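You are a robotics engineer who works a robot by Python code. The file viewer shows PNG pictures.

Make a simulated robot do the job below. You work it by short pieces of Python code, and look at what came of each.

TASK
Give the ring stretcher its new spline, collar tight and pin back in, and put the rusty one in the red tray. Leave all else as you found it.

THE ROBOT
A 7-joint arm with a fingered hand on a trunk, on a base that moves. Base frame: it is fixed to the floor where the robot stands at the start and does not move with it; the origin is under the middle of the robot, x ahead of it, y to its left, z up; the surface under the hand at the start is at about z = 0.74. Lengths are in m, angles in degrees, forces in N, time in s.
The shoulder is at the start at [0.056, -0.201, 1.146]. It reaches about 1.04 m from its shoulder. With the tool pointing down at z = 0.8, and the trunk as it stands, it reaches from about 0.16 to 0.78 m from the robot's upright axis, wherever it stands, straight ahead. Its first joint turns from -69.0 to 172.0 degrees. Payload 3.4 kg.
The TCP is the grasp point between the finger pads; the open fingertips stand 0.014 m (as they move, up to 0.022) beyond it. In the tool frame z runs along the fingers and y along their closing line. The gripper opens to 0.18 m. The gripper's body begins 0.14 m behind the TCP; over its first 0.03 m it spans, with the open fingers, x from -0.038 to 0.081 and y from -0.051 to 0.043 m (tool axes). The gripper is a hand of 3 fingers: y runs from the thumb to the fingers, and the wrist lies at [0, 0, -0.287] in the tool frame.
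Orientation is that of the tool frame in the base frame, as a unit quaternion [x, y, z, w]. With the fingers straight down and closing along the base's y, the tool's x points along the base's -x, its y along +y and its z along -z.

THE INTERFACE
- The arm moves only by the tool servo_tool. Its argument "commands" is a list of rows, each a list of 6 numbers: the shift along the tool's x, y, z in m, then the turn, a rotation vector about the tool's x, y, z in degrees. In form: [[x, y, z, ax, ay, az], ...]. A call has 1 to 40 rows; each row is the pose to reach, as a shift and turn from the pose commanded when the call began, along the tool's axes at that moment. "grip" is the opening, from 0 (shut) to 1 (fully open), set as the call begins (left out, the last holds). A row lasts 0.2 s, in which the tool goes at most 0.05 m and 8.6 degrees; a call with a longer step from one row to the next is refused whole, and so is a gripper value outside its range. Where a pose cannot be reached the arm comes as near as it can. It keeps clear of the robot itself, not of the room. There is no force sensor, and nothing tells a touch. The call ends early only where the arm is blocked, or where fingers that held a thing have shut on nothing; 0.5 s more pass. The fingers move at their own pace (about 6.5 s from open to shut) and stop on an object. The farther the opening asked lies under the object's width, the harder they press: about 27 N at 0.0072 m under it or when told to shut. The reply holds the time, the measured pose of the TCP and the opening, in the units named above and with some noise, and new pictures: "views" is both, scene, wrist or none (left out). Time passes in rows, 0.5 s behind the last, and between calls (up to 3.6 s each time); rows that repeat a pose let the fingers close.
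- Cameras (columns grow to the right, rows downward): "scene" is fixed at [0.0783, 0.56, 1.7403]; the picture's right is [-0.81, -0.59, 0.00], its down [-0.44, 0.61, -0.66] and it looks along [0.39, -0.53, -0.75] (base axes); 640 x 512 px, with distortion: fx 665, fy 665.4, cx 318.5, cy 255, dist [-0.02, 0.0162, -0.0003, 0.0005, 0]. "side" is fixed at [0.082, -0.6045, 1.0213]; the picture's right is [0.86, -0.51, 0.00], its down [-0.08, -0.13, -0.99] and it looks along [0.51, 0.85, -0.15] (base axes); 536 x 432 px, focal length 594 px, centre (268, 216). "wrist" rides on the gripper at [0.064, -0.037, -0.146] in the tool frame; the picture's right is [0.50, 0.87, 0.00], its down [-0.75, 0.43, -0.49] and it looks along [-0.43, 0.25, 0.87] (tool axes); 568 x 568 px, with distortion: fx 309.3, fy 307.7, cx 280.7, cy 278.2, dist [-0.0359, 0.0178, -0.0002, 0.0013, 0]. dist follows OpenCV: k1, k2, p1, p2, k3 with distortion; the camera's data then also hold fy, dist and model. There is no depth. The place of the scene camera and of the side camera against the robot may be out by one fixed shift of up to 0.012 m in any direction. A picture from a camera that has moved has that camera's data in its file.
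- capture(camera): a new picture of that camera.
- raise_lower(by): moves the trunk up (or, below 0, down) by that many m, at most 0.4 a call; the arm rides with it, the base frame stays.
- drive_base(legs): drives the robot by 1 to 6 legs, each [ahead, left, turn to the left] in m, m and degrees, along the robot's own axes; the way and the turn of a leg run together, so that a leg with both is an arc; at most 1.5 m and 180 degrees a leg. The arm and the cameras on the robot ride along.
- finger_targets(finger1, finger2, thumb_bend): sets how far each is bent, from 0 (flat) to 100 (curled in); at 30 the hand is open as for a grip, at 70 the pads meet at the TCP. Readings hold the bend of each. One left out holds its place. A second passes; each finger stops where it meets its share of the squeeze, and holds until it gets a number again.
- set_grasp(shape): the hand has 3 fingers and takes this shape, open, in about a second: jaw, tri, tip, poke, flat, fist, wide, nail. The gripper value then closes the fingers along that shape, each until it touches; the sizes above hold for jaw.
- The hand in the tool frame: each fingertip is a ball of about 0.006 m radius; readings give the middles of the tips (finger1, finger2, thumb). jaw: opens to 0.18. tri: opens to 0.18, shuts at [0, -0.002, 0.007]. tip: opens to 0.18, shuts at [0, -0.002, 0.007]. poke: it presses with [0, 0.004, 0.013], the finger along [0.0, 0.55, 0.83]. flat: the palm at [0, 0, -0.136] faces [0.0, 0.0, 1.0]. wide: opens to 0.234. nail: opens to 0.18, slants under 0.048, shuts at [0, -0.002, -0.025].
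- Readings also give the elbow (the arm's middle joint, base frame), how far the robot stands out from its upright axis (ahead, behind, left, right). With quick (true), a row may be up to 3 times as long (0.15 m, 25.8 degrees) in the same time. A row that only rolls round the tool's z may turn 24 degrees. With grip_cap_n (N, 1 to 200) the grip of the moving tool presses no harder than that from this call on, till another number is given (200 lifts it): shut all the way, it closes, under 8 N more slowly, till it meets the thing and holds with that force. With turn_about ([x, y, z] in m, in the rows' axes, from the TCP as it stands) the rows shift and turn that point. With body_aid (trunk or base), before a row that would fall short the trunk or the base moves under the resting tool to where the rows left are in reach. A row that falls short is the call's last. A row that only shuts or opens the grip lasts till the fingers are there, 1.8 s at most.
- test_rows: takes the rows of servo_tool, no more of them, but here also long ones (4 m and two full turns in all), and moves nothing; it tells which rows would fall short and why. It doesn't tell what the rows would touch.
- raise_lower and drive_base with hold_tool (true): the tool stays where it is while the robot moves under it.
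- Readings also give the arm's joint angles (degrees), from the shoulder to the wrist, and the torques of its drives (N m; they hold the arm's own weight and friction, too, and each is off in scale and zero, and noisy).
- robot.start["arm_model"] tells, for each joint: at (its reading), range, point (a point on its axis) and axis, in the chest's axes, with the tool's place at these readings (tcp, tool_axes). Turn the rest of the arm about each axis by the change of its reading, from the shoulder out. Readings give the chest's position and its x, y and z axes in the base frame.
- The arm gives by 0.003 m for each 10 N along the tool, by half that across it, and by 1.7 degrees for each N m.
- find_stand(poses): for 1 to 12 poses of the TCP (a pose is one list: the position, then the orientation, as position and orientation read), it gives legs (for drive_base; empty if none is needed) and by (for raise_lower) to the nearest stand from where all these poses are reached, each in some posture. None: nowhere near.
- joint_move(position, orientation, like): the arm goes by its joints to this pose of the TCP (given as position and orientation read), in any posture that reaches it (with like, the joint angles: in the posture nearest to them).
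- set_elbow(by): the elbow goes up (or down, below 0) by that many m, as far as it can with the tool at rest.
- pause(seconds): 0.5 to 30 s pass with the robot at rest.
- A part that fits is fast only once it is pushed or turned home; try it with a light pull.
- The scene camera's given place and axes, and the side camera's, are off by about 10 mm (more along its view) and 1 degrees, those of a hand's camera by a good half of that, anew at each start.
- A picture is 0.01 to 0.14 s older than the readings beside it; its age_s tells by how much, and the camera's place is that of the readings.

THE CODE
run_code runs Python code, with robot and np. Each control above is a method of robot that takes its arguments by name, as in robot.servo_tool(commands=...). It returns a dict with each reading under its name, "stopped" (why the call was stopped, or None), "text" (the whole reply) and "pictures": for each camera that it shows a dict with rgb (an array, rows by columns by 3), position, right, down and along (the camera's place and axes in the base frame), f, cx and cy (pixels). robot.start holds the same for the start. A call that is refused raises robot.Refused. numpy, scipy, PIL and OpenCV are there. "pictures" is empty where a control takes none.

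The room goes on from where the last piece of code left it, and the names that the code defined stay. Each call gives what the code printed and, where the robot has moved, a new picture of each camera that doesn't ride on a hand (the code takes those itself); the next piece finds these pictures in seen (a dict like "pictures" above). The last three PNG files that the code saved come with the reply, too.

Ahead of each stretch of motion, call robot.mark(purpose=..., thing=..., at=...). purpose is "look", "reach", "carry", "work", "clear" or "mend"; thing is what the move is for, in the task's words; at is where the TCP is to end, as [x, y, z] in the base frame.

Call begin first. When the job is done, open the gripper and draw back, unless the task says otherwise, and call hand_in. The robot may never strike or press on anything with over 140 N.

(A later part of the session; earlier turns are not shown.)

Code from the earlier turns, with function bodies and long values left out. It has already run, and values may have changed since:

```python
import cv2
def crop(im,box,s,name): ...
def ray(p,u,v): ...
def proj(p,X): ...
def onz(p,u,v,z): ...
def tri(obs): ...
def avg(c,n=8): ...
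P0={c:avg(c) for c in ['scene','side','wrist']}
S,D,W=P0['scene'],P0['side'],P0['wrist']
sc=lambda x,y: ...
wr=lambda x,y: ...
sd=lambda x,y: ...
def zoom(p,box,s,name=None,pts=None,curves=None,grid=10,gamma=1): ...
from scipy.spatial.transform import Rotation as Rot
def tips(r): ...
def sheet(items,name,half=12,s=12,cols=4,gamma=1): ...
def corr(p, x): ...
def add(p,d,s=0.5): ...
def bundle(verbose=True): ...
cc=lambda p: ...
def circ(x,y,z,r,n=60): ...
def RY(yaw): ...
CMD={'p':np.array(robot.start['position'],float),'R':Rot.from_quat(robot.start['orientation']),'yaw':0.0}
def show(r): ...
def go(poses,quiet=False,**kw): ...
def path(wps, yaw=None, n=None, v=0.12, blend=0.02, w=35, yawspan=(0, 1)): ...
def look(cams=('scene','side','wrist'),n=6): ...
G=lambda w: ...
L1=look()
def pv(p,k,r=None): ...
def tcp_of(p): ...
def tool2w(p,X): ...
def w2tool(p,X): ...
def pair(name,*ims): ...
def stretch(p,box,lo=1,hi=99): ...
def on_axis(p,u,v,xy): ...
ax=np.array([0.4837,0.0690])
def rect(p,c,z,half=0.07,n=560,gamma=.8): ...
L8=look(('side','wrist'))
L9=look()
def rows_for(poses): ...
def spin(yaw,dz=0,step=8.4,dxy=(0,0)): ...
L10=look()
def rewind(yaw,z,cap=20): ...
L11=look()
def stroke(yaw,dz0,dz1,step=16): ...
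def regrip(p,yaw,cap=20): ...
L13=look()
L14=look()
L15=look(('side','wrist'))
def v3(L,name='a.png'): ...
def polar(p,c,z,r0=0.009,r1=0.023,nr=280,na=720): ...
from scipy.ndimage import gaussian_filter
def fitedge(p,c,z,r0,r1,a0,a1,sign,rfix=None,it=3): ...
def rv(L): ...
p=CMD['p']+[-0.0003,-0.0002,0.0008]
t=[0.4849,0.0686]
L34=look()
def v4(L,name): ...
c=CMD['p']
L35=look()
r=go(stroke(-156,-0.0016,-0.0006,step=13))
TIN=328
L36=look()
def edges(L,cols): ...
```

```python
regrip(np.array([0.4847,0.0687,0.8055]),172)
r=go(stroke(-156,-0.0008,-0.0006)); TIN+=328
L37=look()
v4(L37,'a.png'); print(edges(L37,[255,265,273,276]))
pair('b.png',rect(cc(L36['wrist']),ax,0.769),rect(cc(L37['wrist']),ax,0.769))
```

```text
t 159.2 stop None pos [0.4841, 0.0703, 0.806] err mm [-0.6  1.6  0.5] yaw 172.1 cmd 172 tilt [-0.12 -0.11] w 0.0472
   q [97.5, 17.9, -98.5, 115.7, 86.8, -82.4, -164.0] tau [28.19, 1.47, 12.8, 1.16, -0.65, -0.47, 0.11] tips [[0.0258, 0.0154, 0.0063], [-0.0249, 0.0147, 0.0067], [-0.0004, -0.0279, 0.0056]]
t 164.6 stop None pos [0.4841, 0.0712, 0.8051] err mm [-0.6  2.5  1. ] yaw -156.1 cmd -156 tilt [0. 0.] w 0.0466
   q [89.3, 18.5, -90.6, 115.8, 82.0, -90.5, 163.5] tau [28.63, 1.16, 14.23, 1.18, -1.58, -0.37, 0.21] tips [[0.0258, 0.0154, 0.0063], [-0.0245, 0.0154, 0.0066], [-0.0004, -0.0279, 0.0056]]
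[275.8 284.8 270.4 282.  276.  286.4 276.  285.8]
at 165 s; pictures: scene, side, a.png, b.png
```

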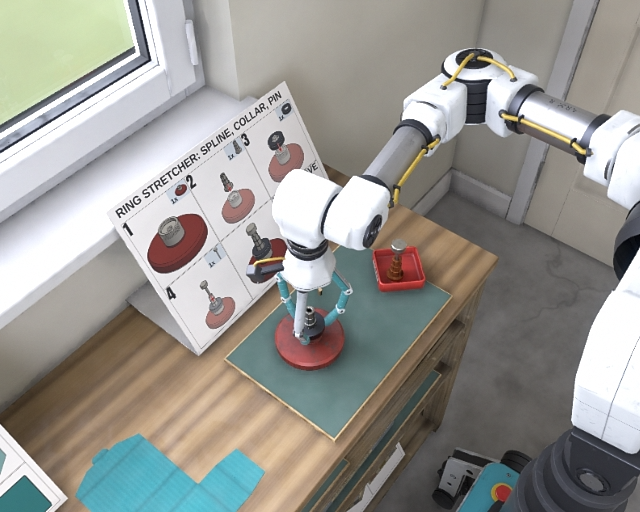

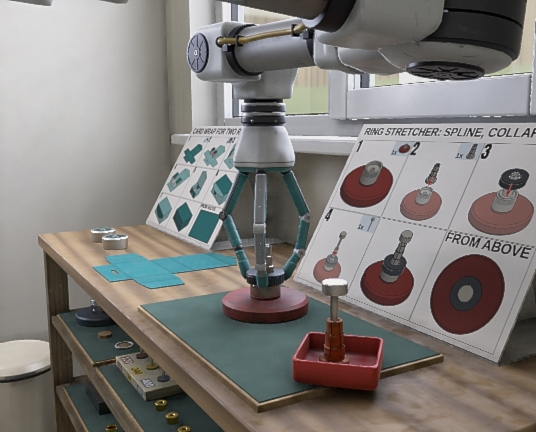

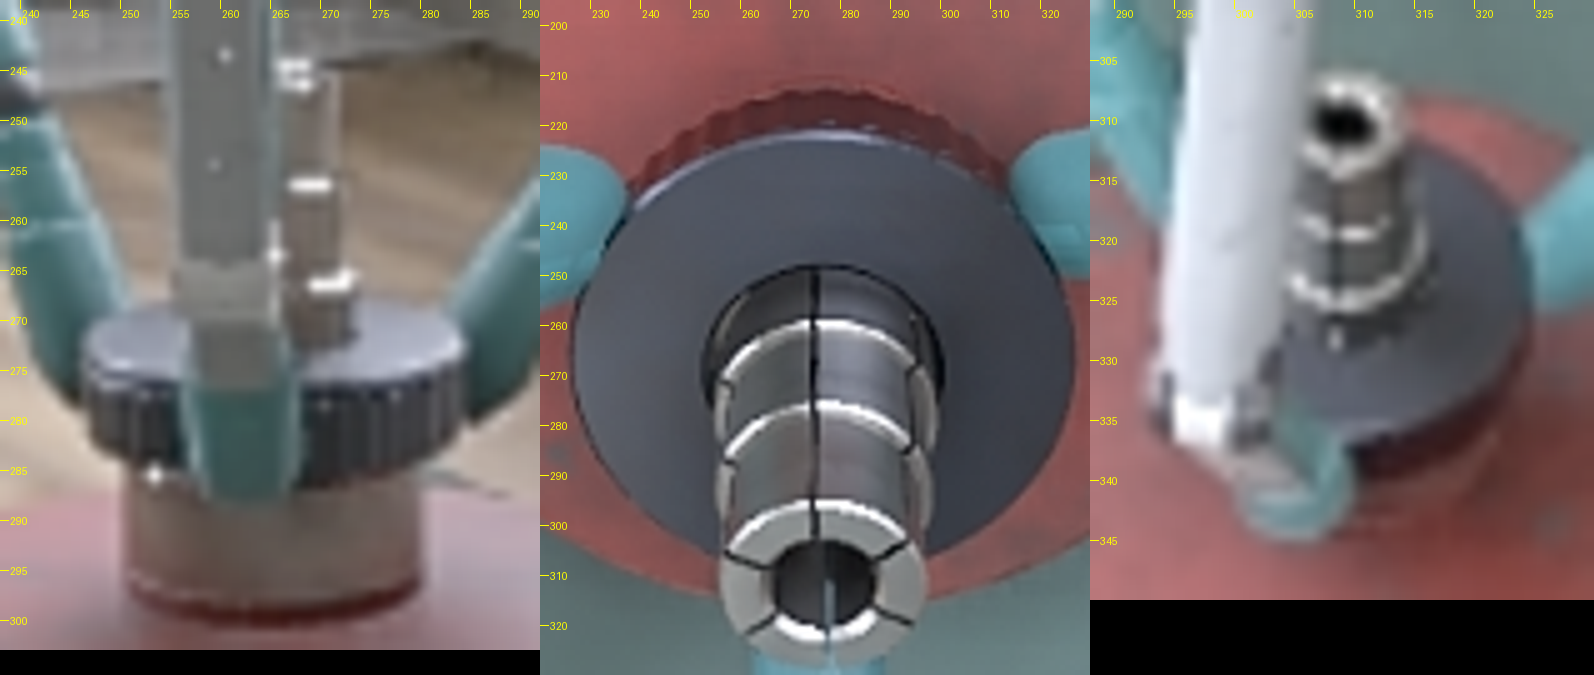

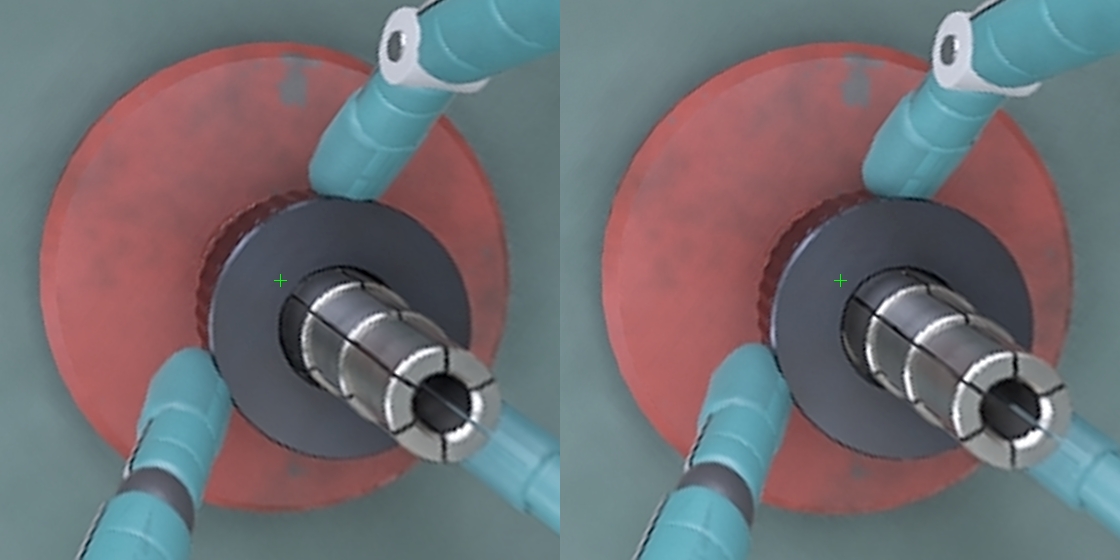

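```python
from scipy.ndimage import binary_erosion, binary_opening
def basefeat(p):
    im,a,rr=polar(cc(p),ax,0.769,0.030,0.053,46,720); im=im.astype(float)+1
    f=np.log(im[...,0]/im[...,1])
    bad=binary_opening(f<0.25,np.ones((3,23)))|binary_opening(f<0.25,np.ones((25,3)))
    m=binary_erosion(~bad,np.ones((5,9)),border_value=1).astype(float)
    f=gaussian_filter(f*m,(1.5,2))/(gaussian_filter(m,(1.5,2))+1e-6)-gaussian_filter(f*m,(8,14))/(gaussian_filter(m,(8,14))+1e-6)
    return f*m
BF0=basefeat(W)
def baserot(p):
    f=basefeat(p); s=[(np.roll(BF0,k,1)*f).sum() for k in range(-120,121)]
    return (np.argmax(s)-120)/2, round(max(s)/np.sqrt((BF0**2).sum()*(f**2).sum()),2)
print([baserot(L['wrist']) for L in (L1,L9,L10,L13,L35,L36,L37)])
regrip(np.array([0.4847,0.0690,0.8042]),172,cap=24)
r=go(stroke(-128,-0.0016,-0.0006)); TIN+=300
L38=look()
print(baserot(L38['wrist']),edges(L38,[255,258,265,273,276]))
v4(L38,'a.png')
```

```text
[(np.float64(0.0), np.float64(0.7)), (np.float64(-0.5), np.float64(0.15)), (np.float64(0.0), np.float64(0.45)), (np.float64(0.0), np.float64(0.42)), (np.float64(0.0), np.float64(0.52)), (np.float64(-0.5), np.float64(0.57)), (np.float64(-1.0), np.float64(0.52))]
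t 171.4 stop None pos [0.4843, 0.0711, 0.8058] err mm [-0.4  2.1  1.6] yaw 172.1 cmd 172 tilt [-0.12 -0.11] w 0.0484
   q [97.2, 17.9, -98.5, 115.7, 86.7, -82.6, -164.1] tau [28.23, 0.36, 12.68, 0.42, -1.04, -0.34, 0.15] tips [[0.0263, 0.0166, 0.0067], [-0.0234, 0.0143, 0.0071], [0.0003, -0.028, 0.0062]]
t 176.4 stop None pos [0.4835, 0.069, 0.8053] err mm [-1.2  0.   3.3] yaw -128.0 cmd -128 tilt [ 0.05 -0.1 ] w 0.0484
   q [90.1, 18.4, -91.5, 115.8, 82.4, -89.8, 135.5] tau [27.29, -0.65, 13.01, 1.4, -0.81, 0.72, 0.18] tips [[0.0263, 0.0166, 0.0067], [-0.0234, 0.0143, 0.0071], [0.0003, -0.028, 0.0062]]
(np.float64(0.5), np.float64(0.37)) [276.8 286.8 277.  287.  272.2 279.2 273.4 281.8 270.  279.8]
at 176 s; pictures: scene, side, a.png
```

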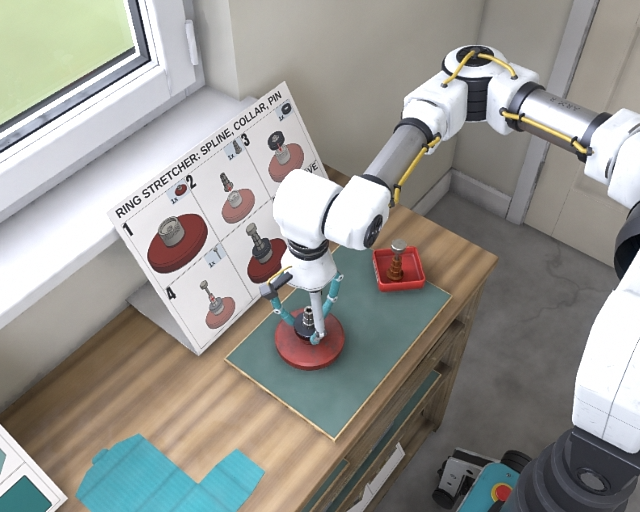

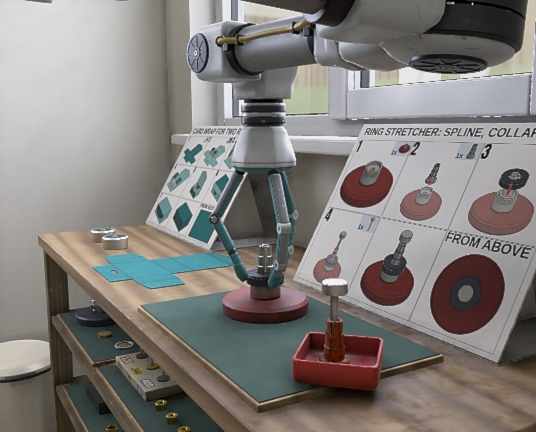

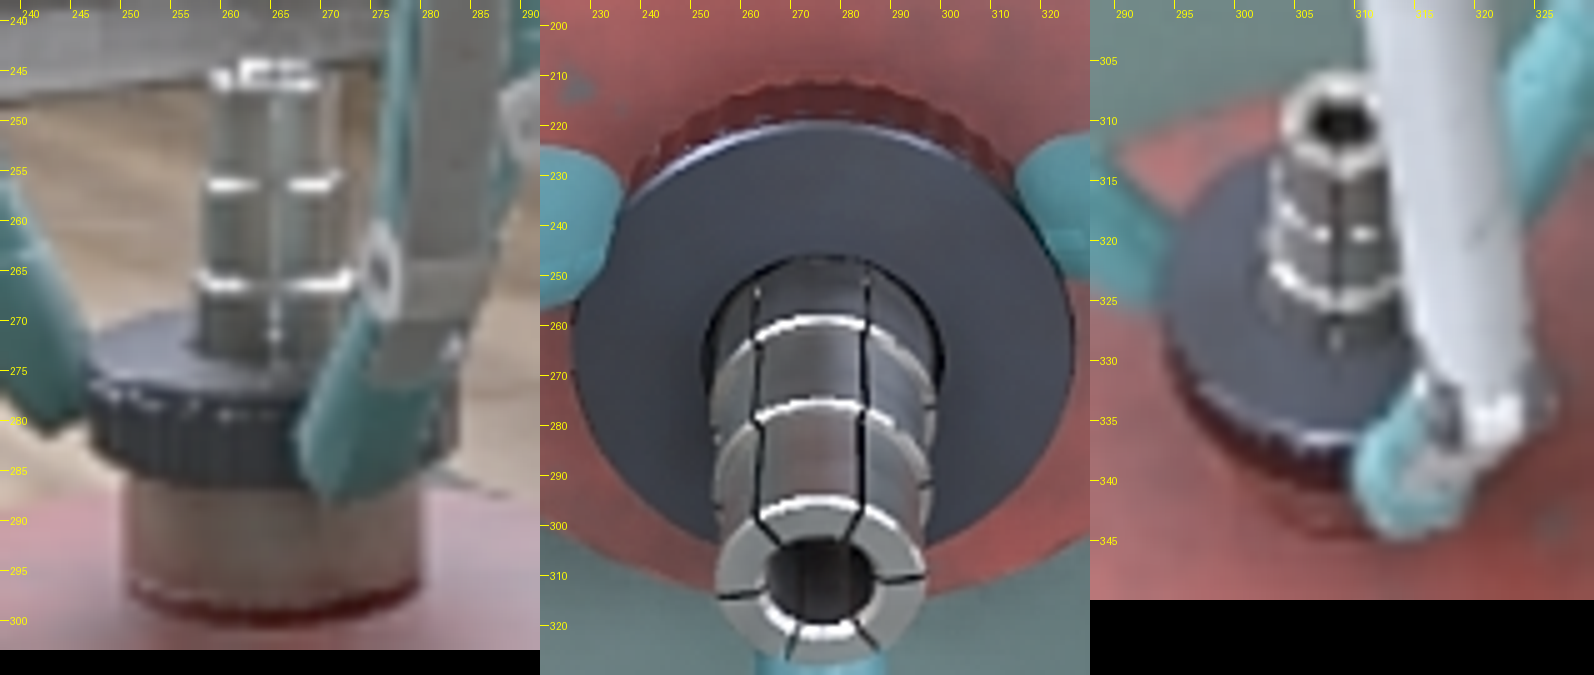

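```python
def tstep(d):
    global TIN
    y=CMD['yaw']; r=go([(CMD['p'],y-d/2),(CMD['p'],y-d)],quiet=True); TIN+=d
    L=look(('wrist',),n=3); b=baserot(L['wrist'])
    R=Rot.from_quat(r['orientation']); yv=R.apply([0,1,0])
    print(TIN,'yaw',CMD['yaw'],round(np.degrees(np.arctan2(-yv[0],yv[1])),1),'tau',r['joint torques'],'base',b,r['grip_width'])
    return r,L,b
for i in range(2):
    r,L,b=tstep(16)
    if r['joint torques'][6]>0.35 or b[0]<-3: break
pair('a.png',zoom(cc(L38['wrist']),(220,195,330,330),5,gamma=.8),zoom(cc(L['wrist']),(220,195,330,330),5,gamma=.8))
```

```text
972 yaw -144 -143.6 tau [27.07, -0.44, 12.88, 0.67, -1.45, 0.34, 0.17] base (np.float64(0.5), np.float64(0.2)) 0.0481
988 yaw -160 -159.6 tau [27.04, -0.42, 12.39, 0.26, -1.33, 0.51, 0.18] base (np.float64(-1.5), np.float64(0.5)) 0.0481
at 178 s; pictures: scene, side, a.png
```

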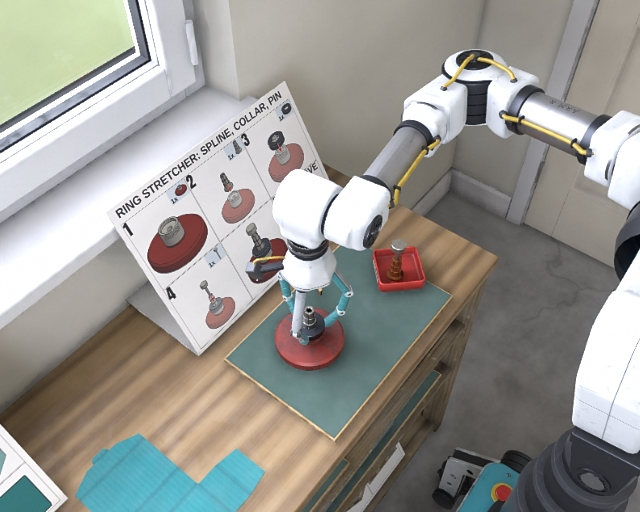

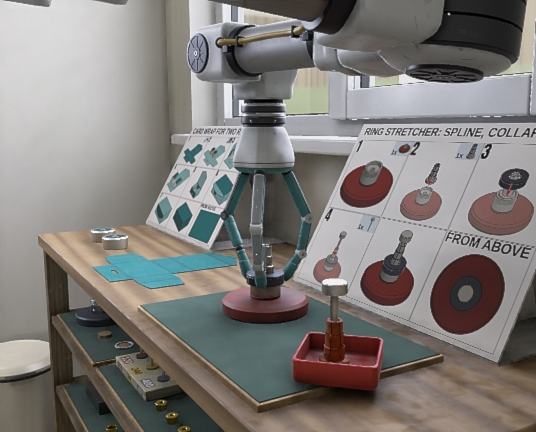

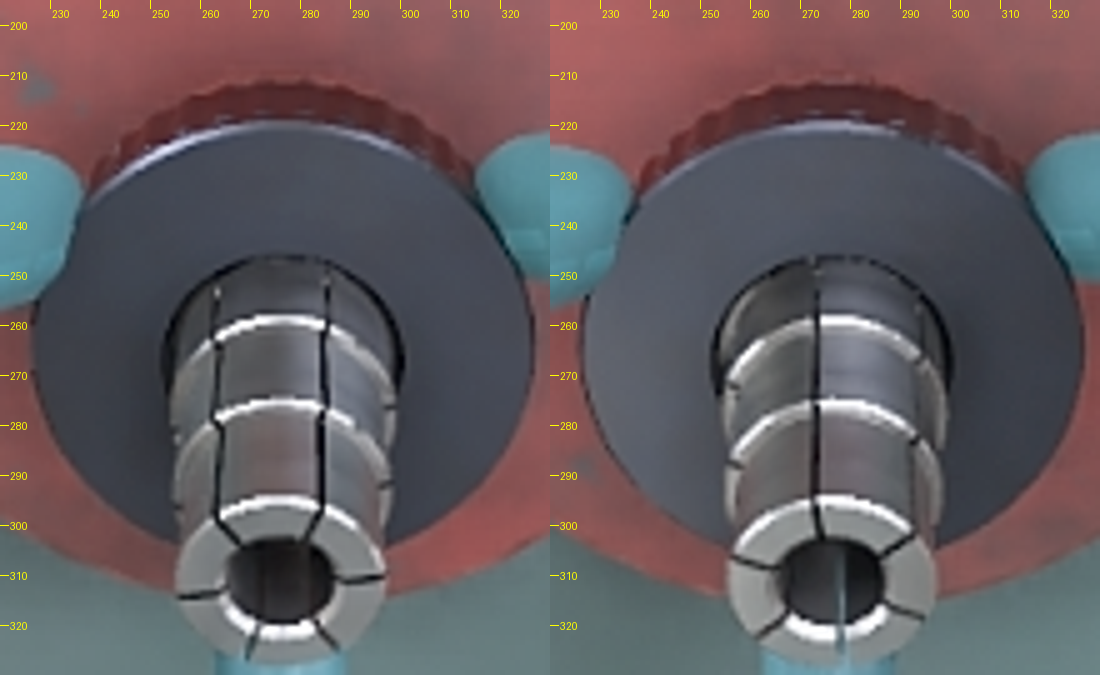

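```python
regrip(np.array([0.4847,0.0690,0.8030]),140,cap=27)
r=go([(CMD['p']+[0,0,-0.0012],135),(CMD['p']+[0,0,-0.0022],127)]); TIN+=13
LA=look(('wrist',),n=3)
for i in range(10):
    r,L,b=tstep(15)
    if r['joint torques'][6]>0.33 or (b[0]<-3.5 and b[1]>0.3): break
pair('a.png',zoom(cc(LA['wrist']),(220,195,330,330),5,gamma=.8),zoom(cc(L['wrist']),(220,195,330,330),5,gamma=.8),rect(cc(L['wrist']),ax,0.769))
```

```text
t 184.9 stop None pos [0.483, 0.0711, 0.8042] err mm [-1.7  2.1  1.2] yaw 139.9 cmd 140 tilt [-0.11  0.04] w 0.0471
   q [97.0, 17.9, -98.4, 115.7, 86.4, -82.4, -131.9] tau [26.37, 1.25, 11.78, 1.6, -0.46, -0.56, 0.22] tips [[0.0278, 0.0154, 0.0069], [-0.0241, 0.0132, 0.0066], [-0.0001, -0.0279, 0.0059]]
t 186.0 stop None pos [0.4832, 0.0712, 0.8037] err mm [-1.5  2.2  2.9] yaw 127.3 cmd 127 tilt [ 0.15 -0.2 ] w 0.0471
   q [96.6, 17.8, -98.1, 115.6, 85.9, -83.0, -119.2] tau [23.6, 1.08, 9.97, 0.82, -0.19, -0.61, 0.24] tips [[0.0278, 0.0154, 0.0069], [-0.0241, 0.0132, 0.0066], [-0.0001, -0.0279, 0.0059]]
1016 yaw 112 112.0 tau [24.01, 0.39, 10.15, 0.64, -0.21, -0.33, 0.18] base (np.float64(0.5), np.float64(0.58)) 0.0471
1031 yaw 97 97.1 tau [24.7, 0.83, 10.41, 1.39, -0.1, -0.37, 0.19] base (np.float64(0.0), np.float64(0.61)) 0.0474
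1046 yaw 82 82.0 tau [23.91, 0.77, 10.47, 1.93, 0.32, -0.55, 0.15] base (np.float64(0.5), np.float64(0.57)) 0.0474
1061 yaw 67 67.2 tau [22.23, -0.17, 9.47, 2.71, 0.49, -0.13, 0.13] base (np.float64(-1.0), np.float64(0.4)) 0.0477
1076 yaw 52 52.2 tau [22.62, -1.33, 9.8, 1.52, 0.29, 0.11, 0.23] base (np.float64(-1.5), np.float64(0.34)) 0.0475
1091 yaw 37 37.3 tau [23.89, -0.21, 11.52, 1.99, -0.14, 0.18, 0.22] base (np.float64(-0.5), np.float64(0.44)) 0.0475
1106 yaw 22 22.0 tau [24.04, -1.09, 10.9, 2.08, 0.35, 0.15, 0.25] base (np.float64(-0.5), np.float64(0.72)) 0.0477
1121 yaw 7 7.1 tau [24.07, -2.26, 12.36, 1.49, -0.18, 0.95, 0.33] base (np.float64(-1.0), np.float64(0.43)) 0.0475
1136 yaw -8 -7.5 tau [23.49, -2.17, 11.84, 2.02, -0.04, 0.96, 0.6] base (np.float64(0.0), np.float64(0.57)) 0.0478
at 195 s; pictures: scene, side, a.png
```

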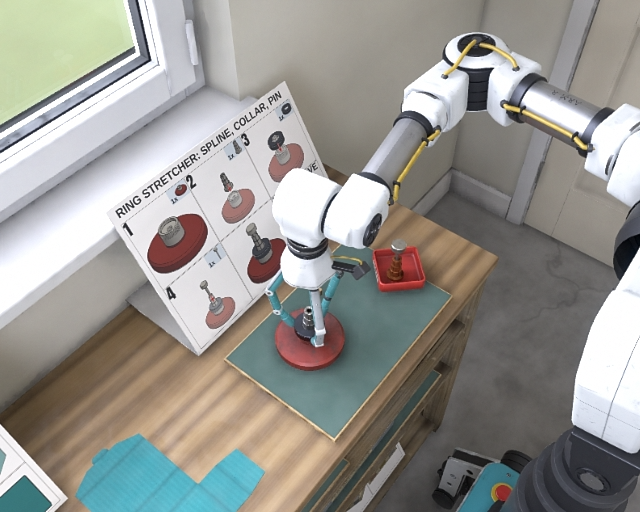

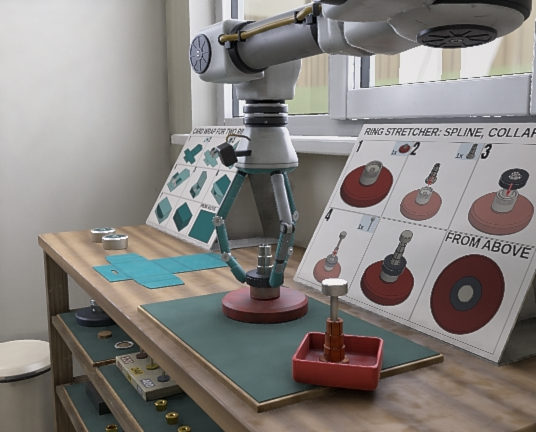

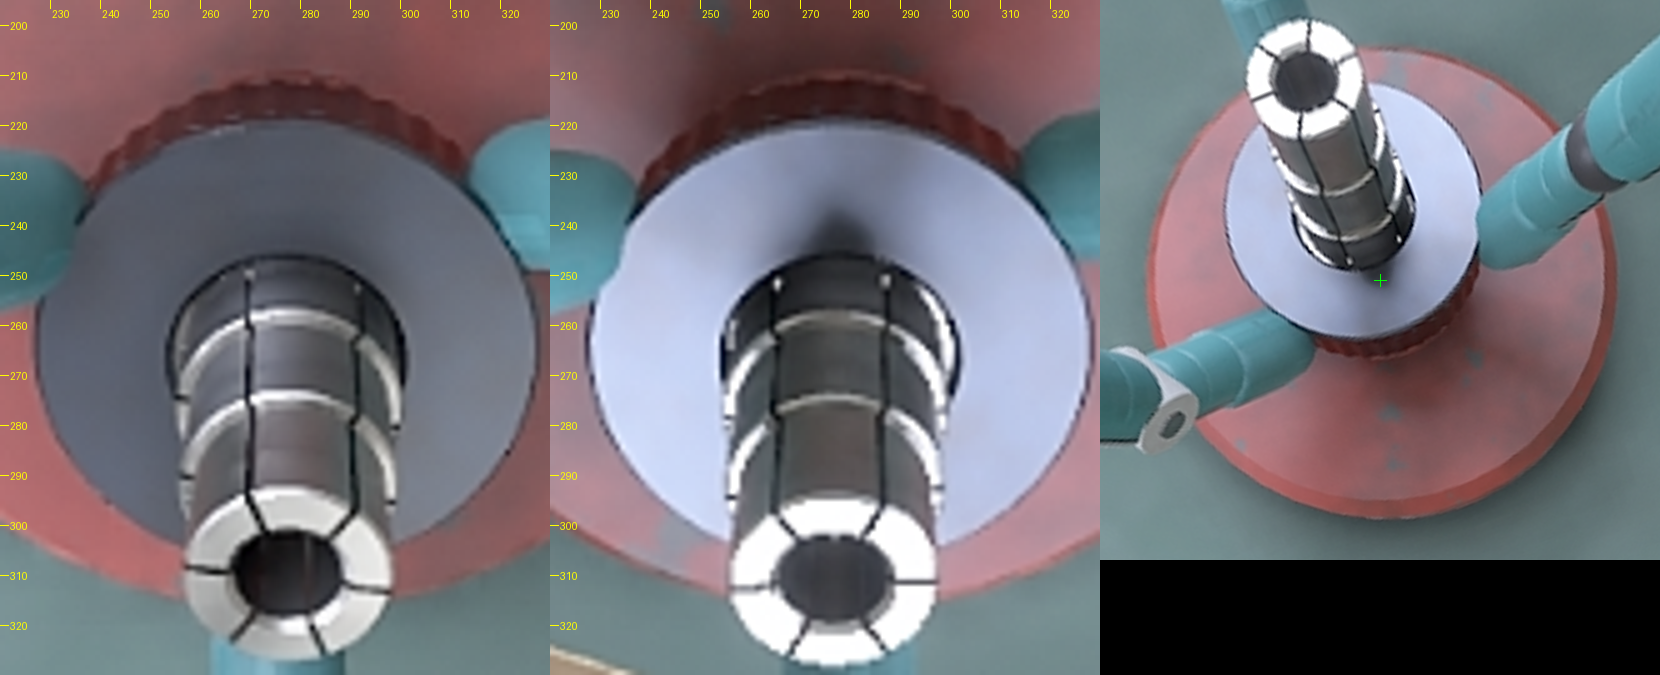

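```python
LB=L
for i in range(2):
    r,L,b=tstep(6)
    if r['joint torques'][6]>1.0 or (b[0]<-2.5 and b[1]>0.3): break
pair('a.png',zoom(cc(LB['wrist']),(220,195,330,330),5,gamma=.7),zoom(cc(L['wrist']),(220,195,330,330),5,gamma=.7),rect(cc(L['wrist']),ax,0.769))
L39=look(('side','scene'))
print(edges(L39,[255,258,262,265,273,276]),edges(P0,[255,258,262,265,273,276]))
pair('b.png',zoom(cc(L39['side']),(315,270,355,330),13,grid=5),zoom(cc(L39['scene']),(381,230,413,285),15,grid=5))
```

```text
1142 yaw -14 -13.2 tau [23.53, -1.98, 11.71, 1.64, -0.06, 0.91, 0.76] base (np.float64(0.0), np.float64(0.54)) 0.0478
1148 yaw -20 -19.0 tau [24.05, -2.4, 11.02, 2.22, 0.51, 0.76, 0.94] base (np.float64(-0.5), np.float64(0.59)) 0.0472
[277.6 287.  278.  287.8 268.  275.  268.  279.  274.2 287.2 277.  286.8] [277.  287.  277.6 287.  277.8 287.8 278.  288.  277.2 287.  277.  286.6]
at 197 s; pictures: scene, side, a.png, b.png
```

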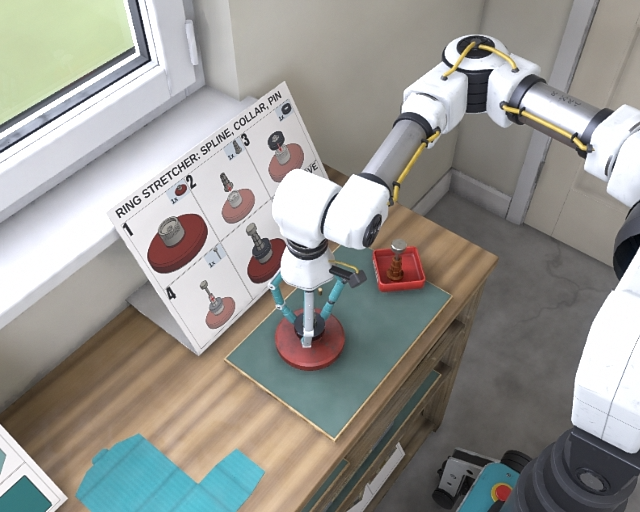

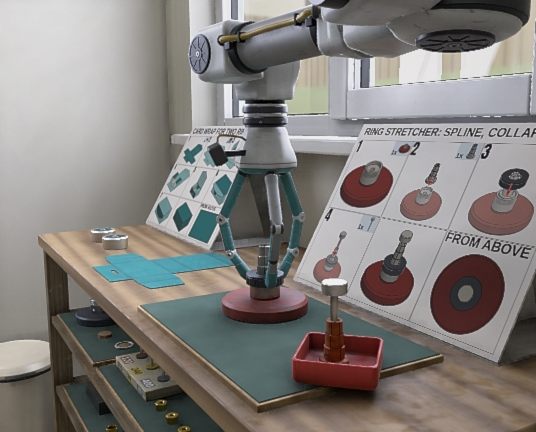

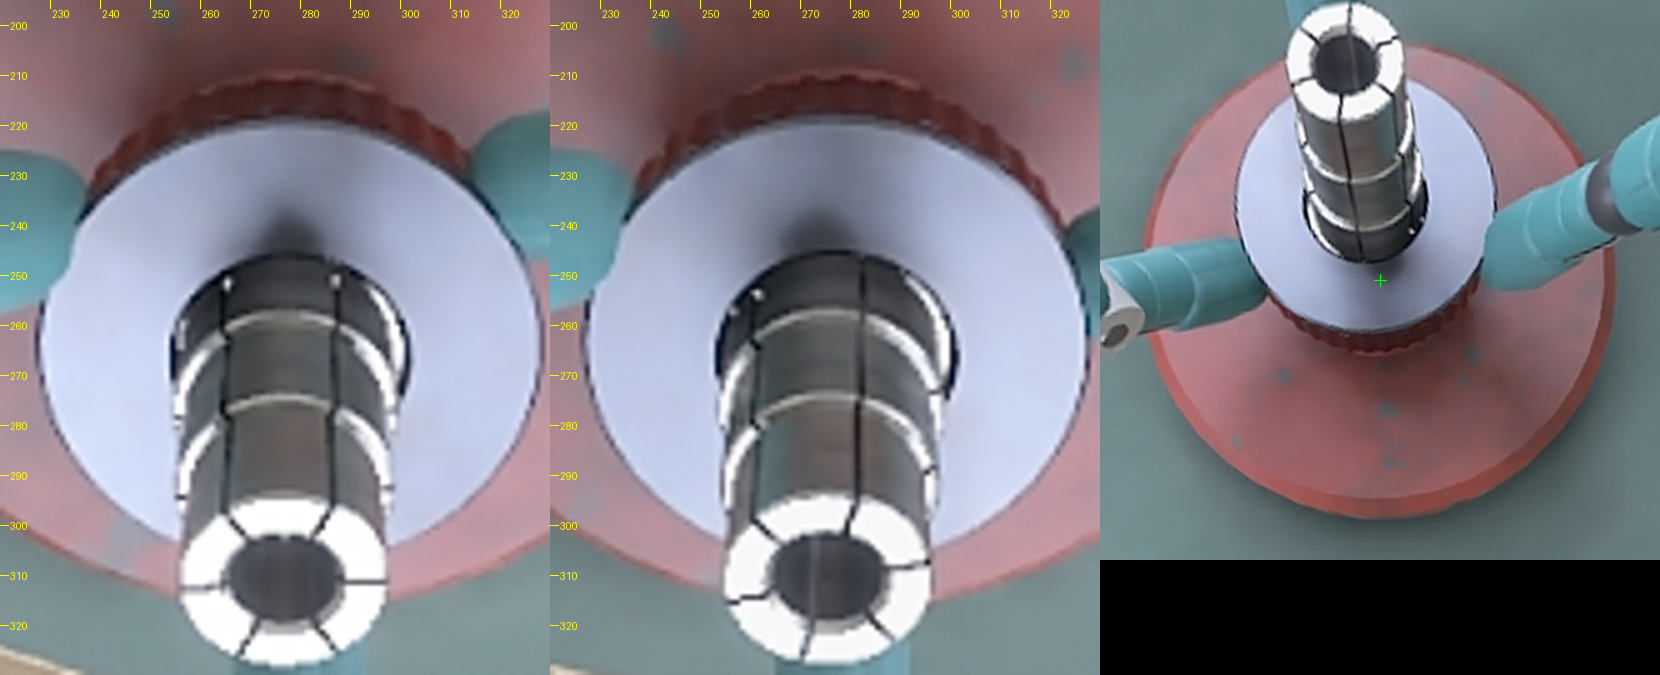

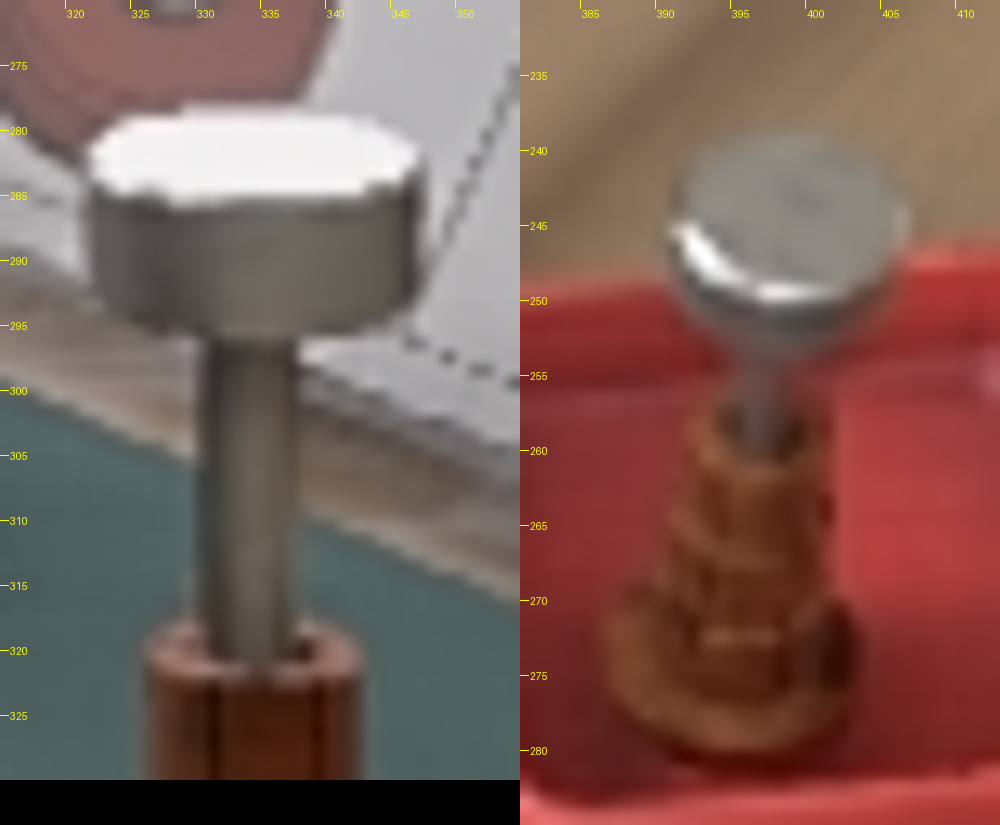

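```python
hd=tri([(cc(L39['side']),334.4,281.7),(cc(L39['scene']),398.9,244.4)]);print(hd); hd=hd[0]
p=CMD['p']+[0,0,0.002]
robot.mark(purpose='clear',thing='collar',at=[float(v) for v in p+[0,0,0.07]])
r=go([(p,-19)]*3,grip=G(0.064))
assert r['grip_width']>0.058
t=hd[:2]+[0.0009,-0.0014]
ps=path([p+[0,0,0.095],[t[0],t[1],0.898],[t[0],t[1],hd[2]+0.0005]],yaw=42,v=0.14,w=42,blend=0.03,yawspan=(0.2,0.9))
k=[i for i,q in enumerate(ps) if q[0][2]>p[2]+0.02][0]+1
r=go(ps[:k],quiet=True)
robot.mark(purpose='reach',thing='pin',at=[float(hd[0]),float(hd[1]),float(hd[2]+0.0015)])
r=go(ps[k:],grip=G(0.044))
L40=look()
pair('a.png',zoom(cc(L40['side']),(300,255,370,375),7,gamma=.7),zoom(cc(L40['wrist']),(215,185,335,315),6,gamma=.9))
b=(240,235,290,305)
pair('b.png',zoom(cc(D),b,12,gamma=.7,grid=5),zoom(cc(L40['side']),b,12,gamma=.7,grid=5))
cols=list(range(252,279,2))
e0=edges(P0,cols).reshape(-1,2);e1=edges(L40,cols).reshape(-1,2);print((e1-e0).T,(e1-e0).mean(0))
```

```text
(array([ 0.44409544, -0.13872648,  0.84461139]), [0.0002, 0.0002])
t 198.5 stop None pos [0.4839, 0.0702, 0.8047] err mm [-0.8  1.2  1.9] yaw -19.1 cmd -19 tilt [ 0.09 -0.13] w 0.0643
   q [93.3, 18.3, -94.3, 115.9, 84.2, -86.8, 27.0] tau [26.58, 0.99, 11.98, 0.63, -0.8, -0.08, 0.13] tips [[0.0318, 0.021, 0.0077], [-0.0335, 0.02, 0.0078], [0.0003, -0.0391, 0.0067]]
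t 202.8 stop None pos [0.4441, -0.1402, 0.8459] err mm [-0.9 -0.1  0.8] yaw 42.1 cmd 42.0 tilt [-0.04  0.11] w 0.0432
   q [93.6, 51.6, -88.5, 137.9, 87.8, -91.0, -45.8] tau [20.71, 0.93, 10.35, 1.06, -0.81, 0.03, 0.08] tips [[0.0239, 0.014, 0.0074], [-0.0251, 0.0137, 0.007], [0.0007, -0.0282, 0.007]]
[[  0.2   0.2   0.4   0.2   0.   -9.8  -0.2   0.    0.2   0.4   0.2   0.
    0.    0. ]
 [  0.6   0.2   0.    0.6   0.6 -12.8   0.    0.    0.    0.4   0.    0.
    0.2   0. ]] [-0.58571429 -0.72857143]
at 203 s; pictures: scene, side, a.png, b.png
```

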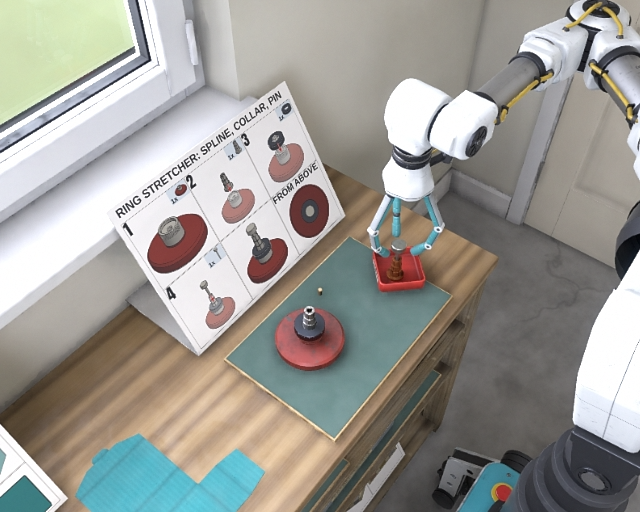

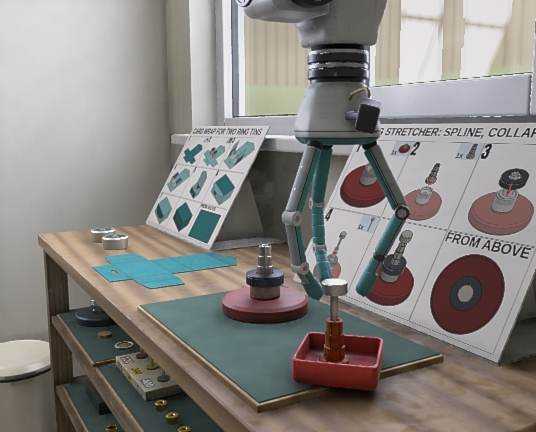

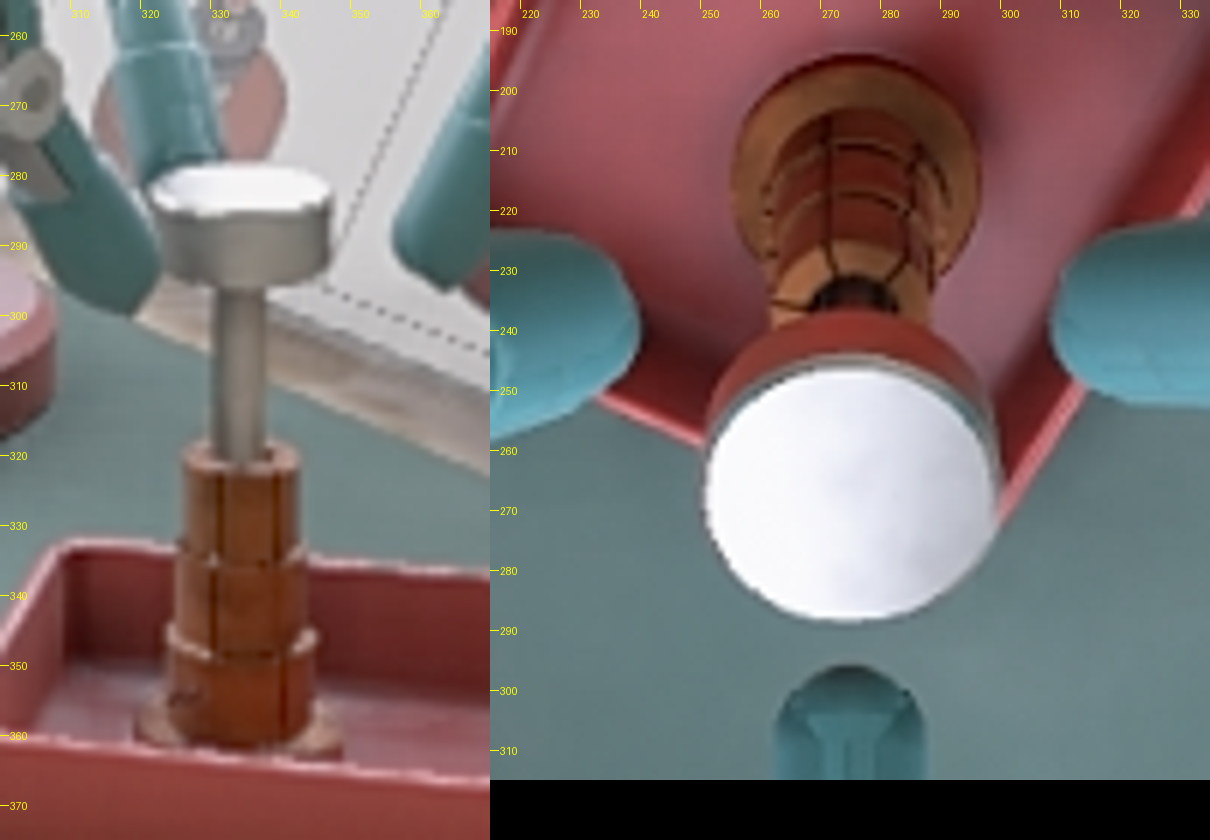

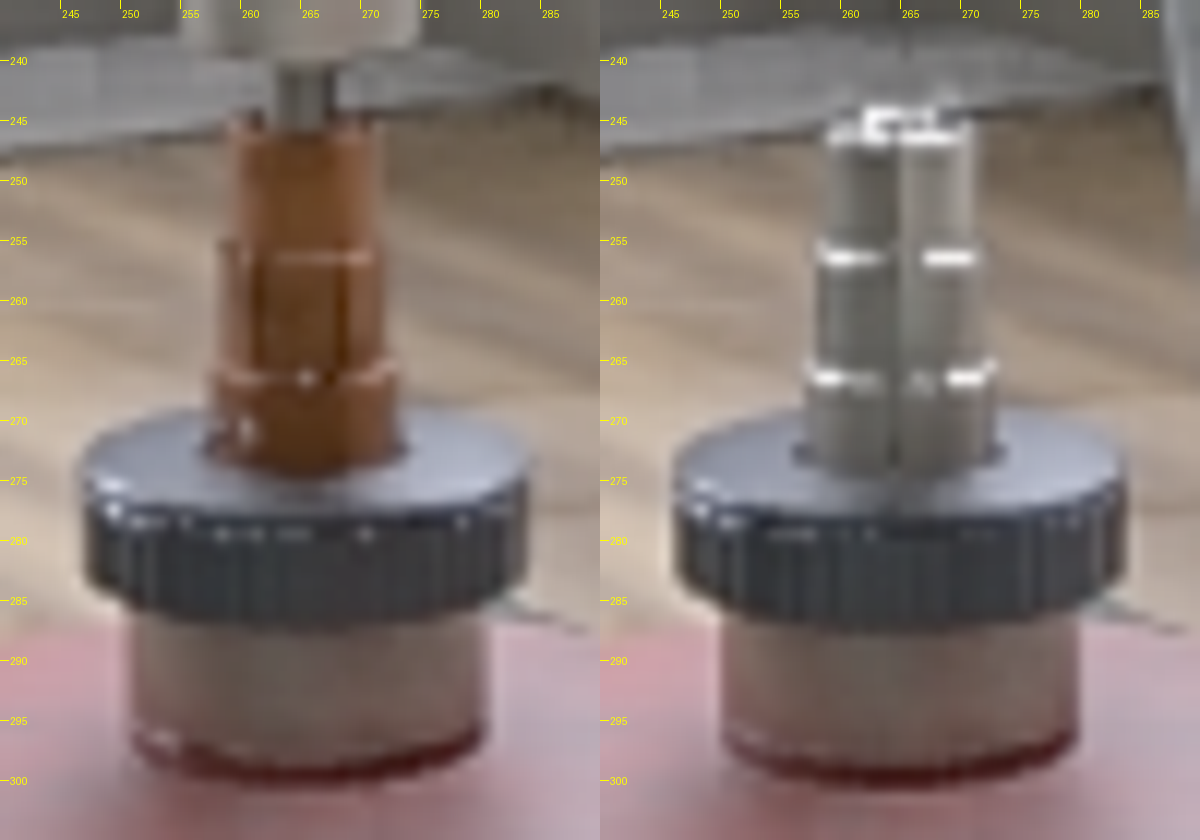

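```python
p=CMD['p']+[0.0003,0.0003,0.0003]
r=go([(p,42)]*6,grip=0,grip_cap_n=12)
assert 0.02<r['grip_width']<0.028
robot.mark(purpose='carry',thing='pin',at=[float(ax[0]),float(ax[1]),0.866])
t=np.array([0.4846,0.0685])
ps=path([p+[0,0,0.115],[t[0],t[1],0.968],[t[0],t[1],0.9385]],v=0.14,blend=0.03)
k=[i for i,q in enumerate(ps) if q[0][2]>p[2]+0.055][0]+1
r=go(ps[:k])
L41=look(('side','wrist'))
pair('a.png',zoom(cc(L41['side']),(300,205,375,375),5,gamma=.7),zoom(cc(L41['wrist']),(215,165,335,305),6,gamma=.9),zoom(cc(L40['scene']),(292,298,326,345),14,grid=5))
```

```text
t 205.2 stop None pos [0.4438, -0.1397, 0.8455] err mm [-1.5  0.1  0.1] yaw 42.1 cmd 42 tilt [0.11 0.04] w 0.0231
   q [93.6, 51.6, -88.5, 138.0, 87.7, -91.0, -45.6] tau [21.47, 0.34, 11.4, 1.02, -0.85, 0.04, 0.13] tips [[0.0145, 0.0097, 0.0067], [-0.0157, 0.0101, 0.0067], [-0.0005, -0.0164, 0.0065]]
t 206.8 stop None pos [0.4452, -0.1389, 0.9218] err mm [-0.1  0.9  0.2] yaw 42.1 cmd 42.0 tilt [-0.04  0.11] w 0.0231
   q [101.9, 51.1, -82.6, 136.7, 100.2, -95.6, -45.7] tau [21.98, -0.8, 11.44, -1.43, -0.73, -0.13, 0.03] tips [[0.0145, 0.0097, 0.0067], [-0.0157, 0.0101, 0.0067], [-0.0005, -0.0164, 0.0065]]
at 207 s; pictures: scene, side, a.png
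```

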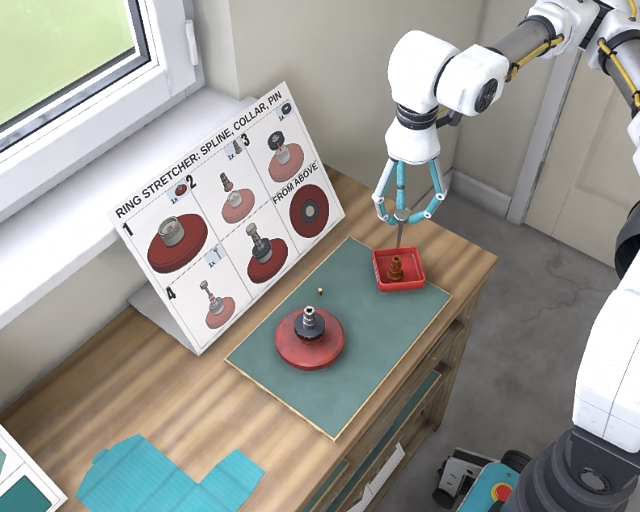

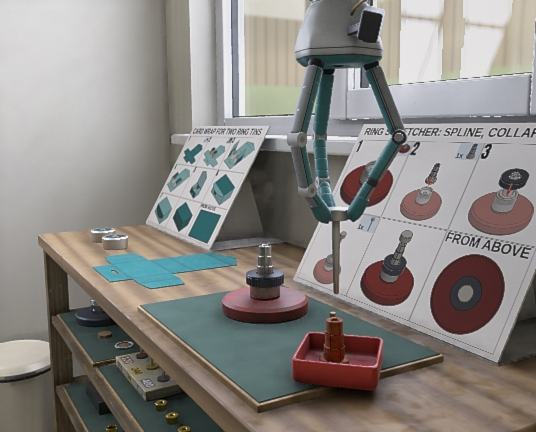

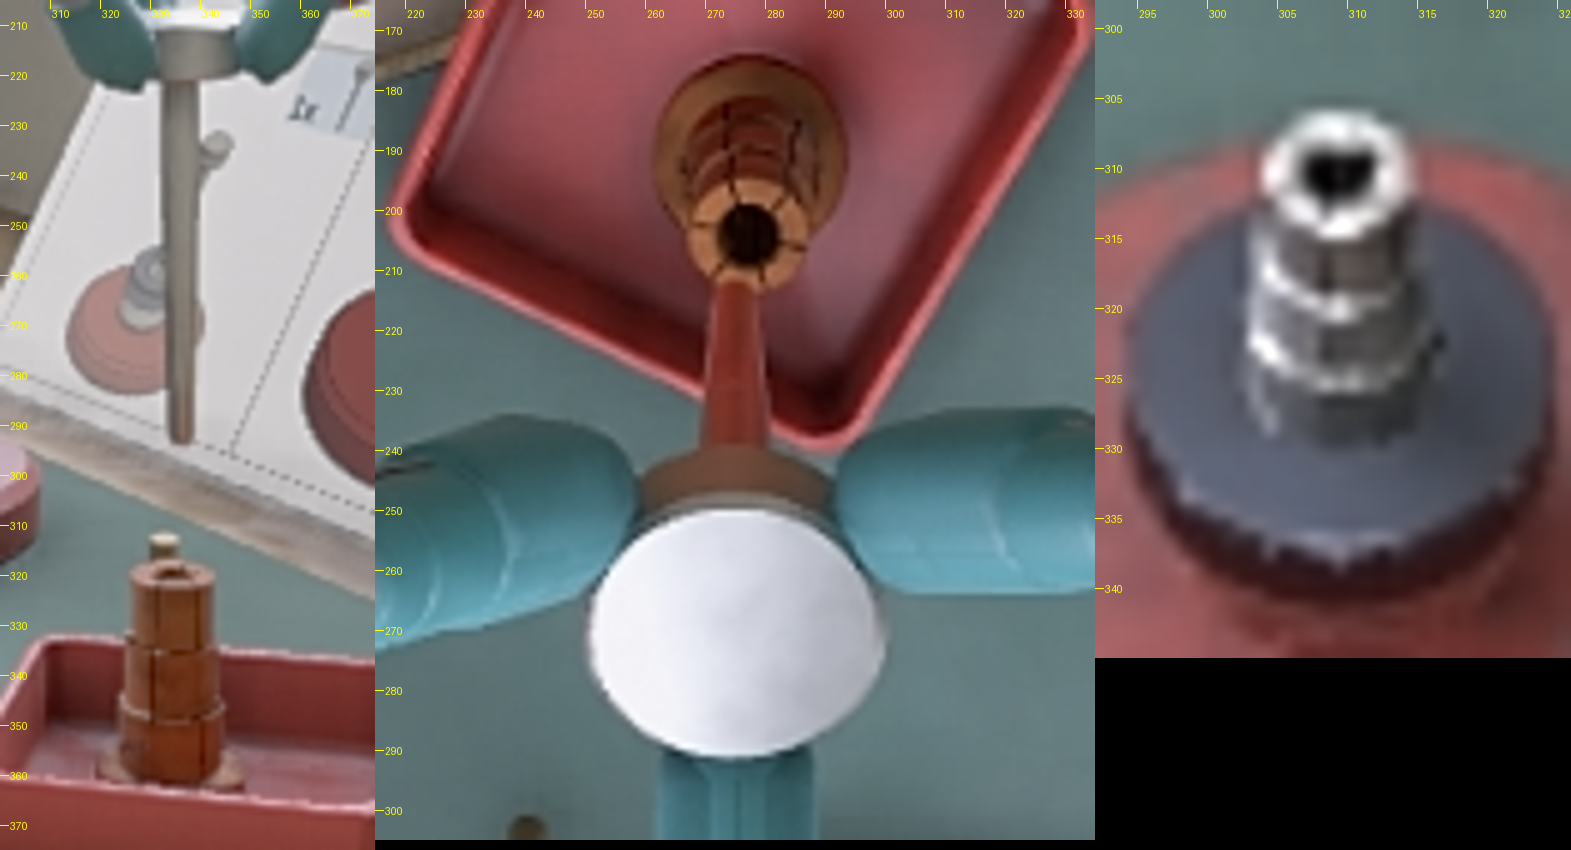

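```python
NB=tri([(cc(L40['side']),264.9,245.1),(cc(L40['scene']),309.3,310.3)]);print(NB);NB=NB[0]
t=NB[:2]+[0.0005,-0.0012]
c=CMD['p']
r=go(path([[c[0]+0.003,c[1]+0.02,0.96],[t[0],t[1],0.968],[t[0],t[1],0.938]],v=0.14,blend=0.03))
L42=look()
b1=(247,215,283,275);b2=(255,190,295,245);b3=(294,285,324,335)
pair('a.png',zoom(cc(L42['side']),b1,13,grid=5,gamma=.8),zoom(cc(L42['wrist']),b2,14,grid=5,gamma=.8),zoom(cc(L42['scene']),b3,15,grid=5,gamma=.8))
```

```text
(array([0.48359047, 0.06863788, 0.84366685]), [0.0001, 0.0001])
t 209.9 stop None pos [0.4835, 0.0661, 0.9391] err mm [-0.6 -1.3  1.1] yaw 41.9 cmd 42.0 tilt [0.13 0.3 ] w 0.0233
   q [104.2, 18.8, -84.3, 115.7, 99.4, -94.3, -34.5] tau [26.45, 1.23, 12.1, -0.76, -0.98, -0.03, 0.18] tips [[0.0145, 0.0097, 0.0067], [-0.0157, 0.0101, 0.0067], [-0.0005, -0.0164, 0.0065]]
at 210 s; pictures: scene, side, a.png
```

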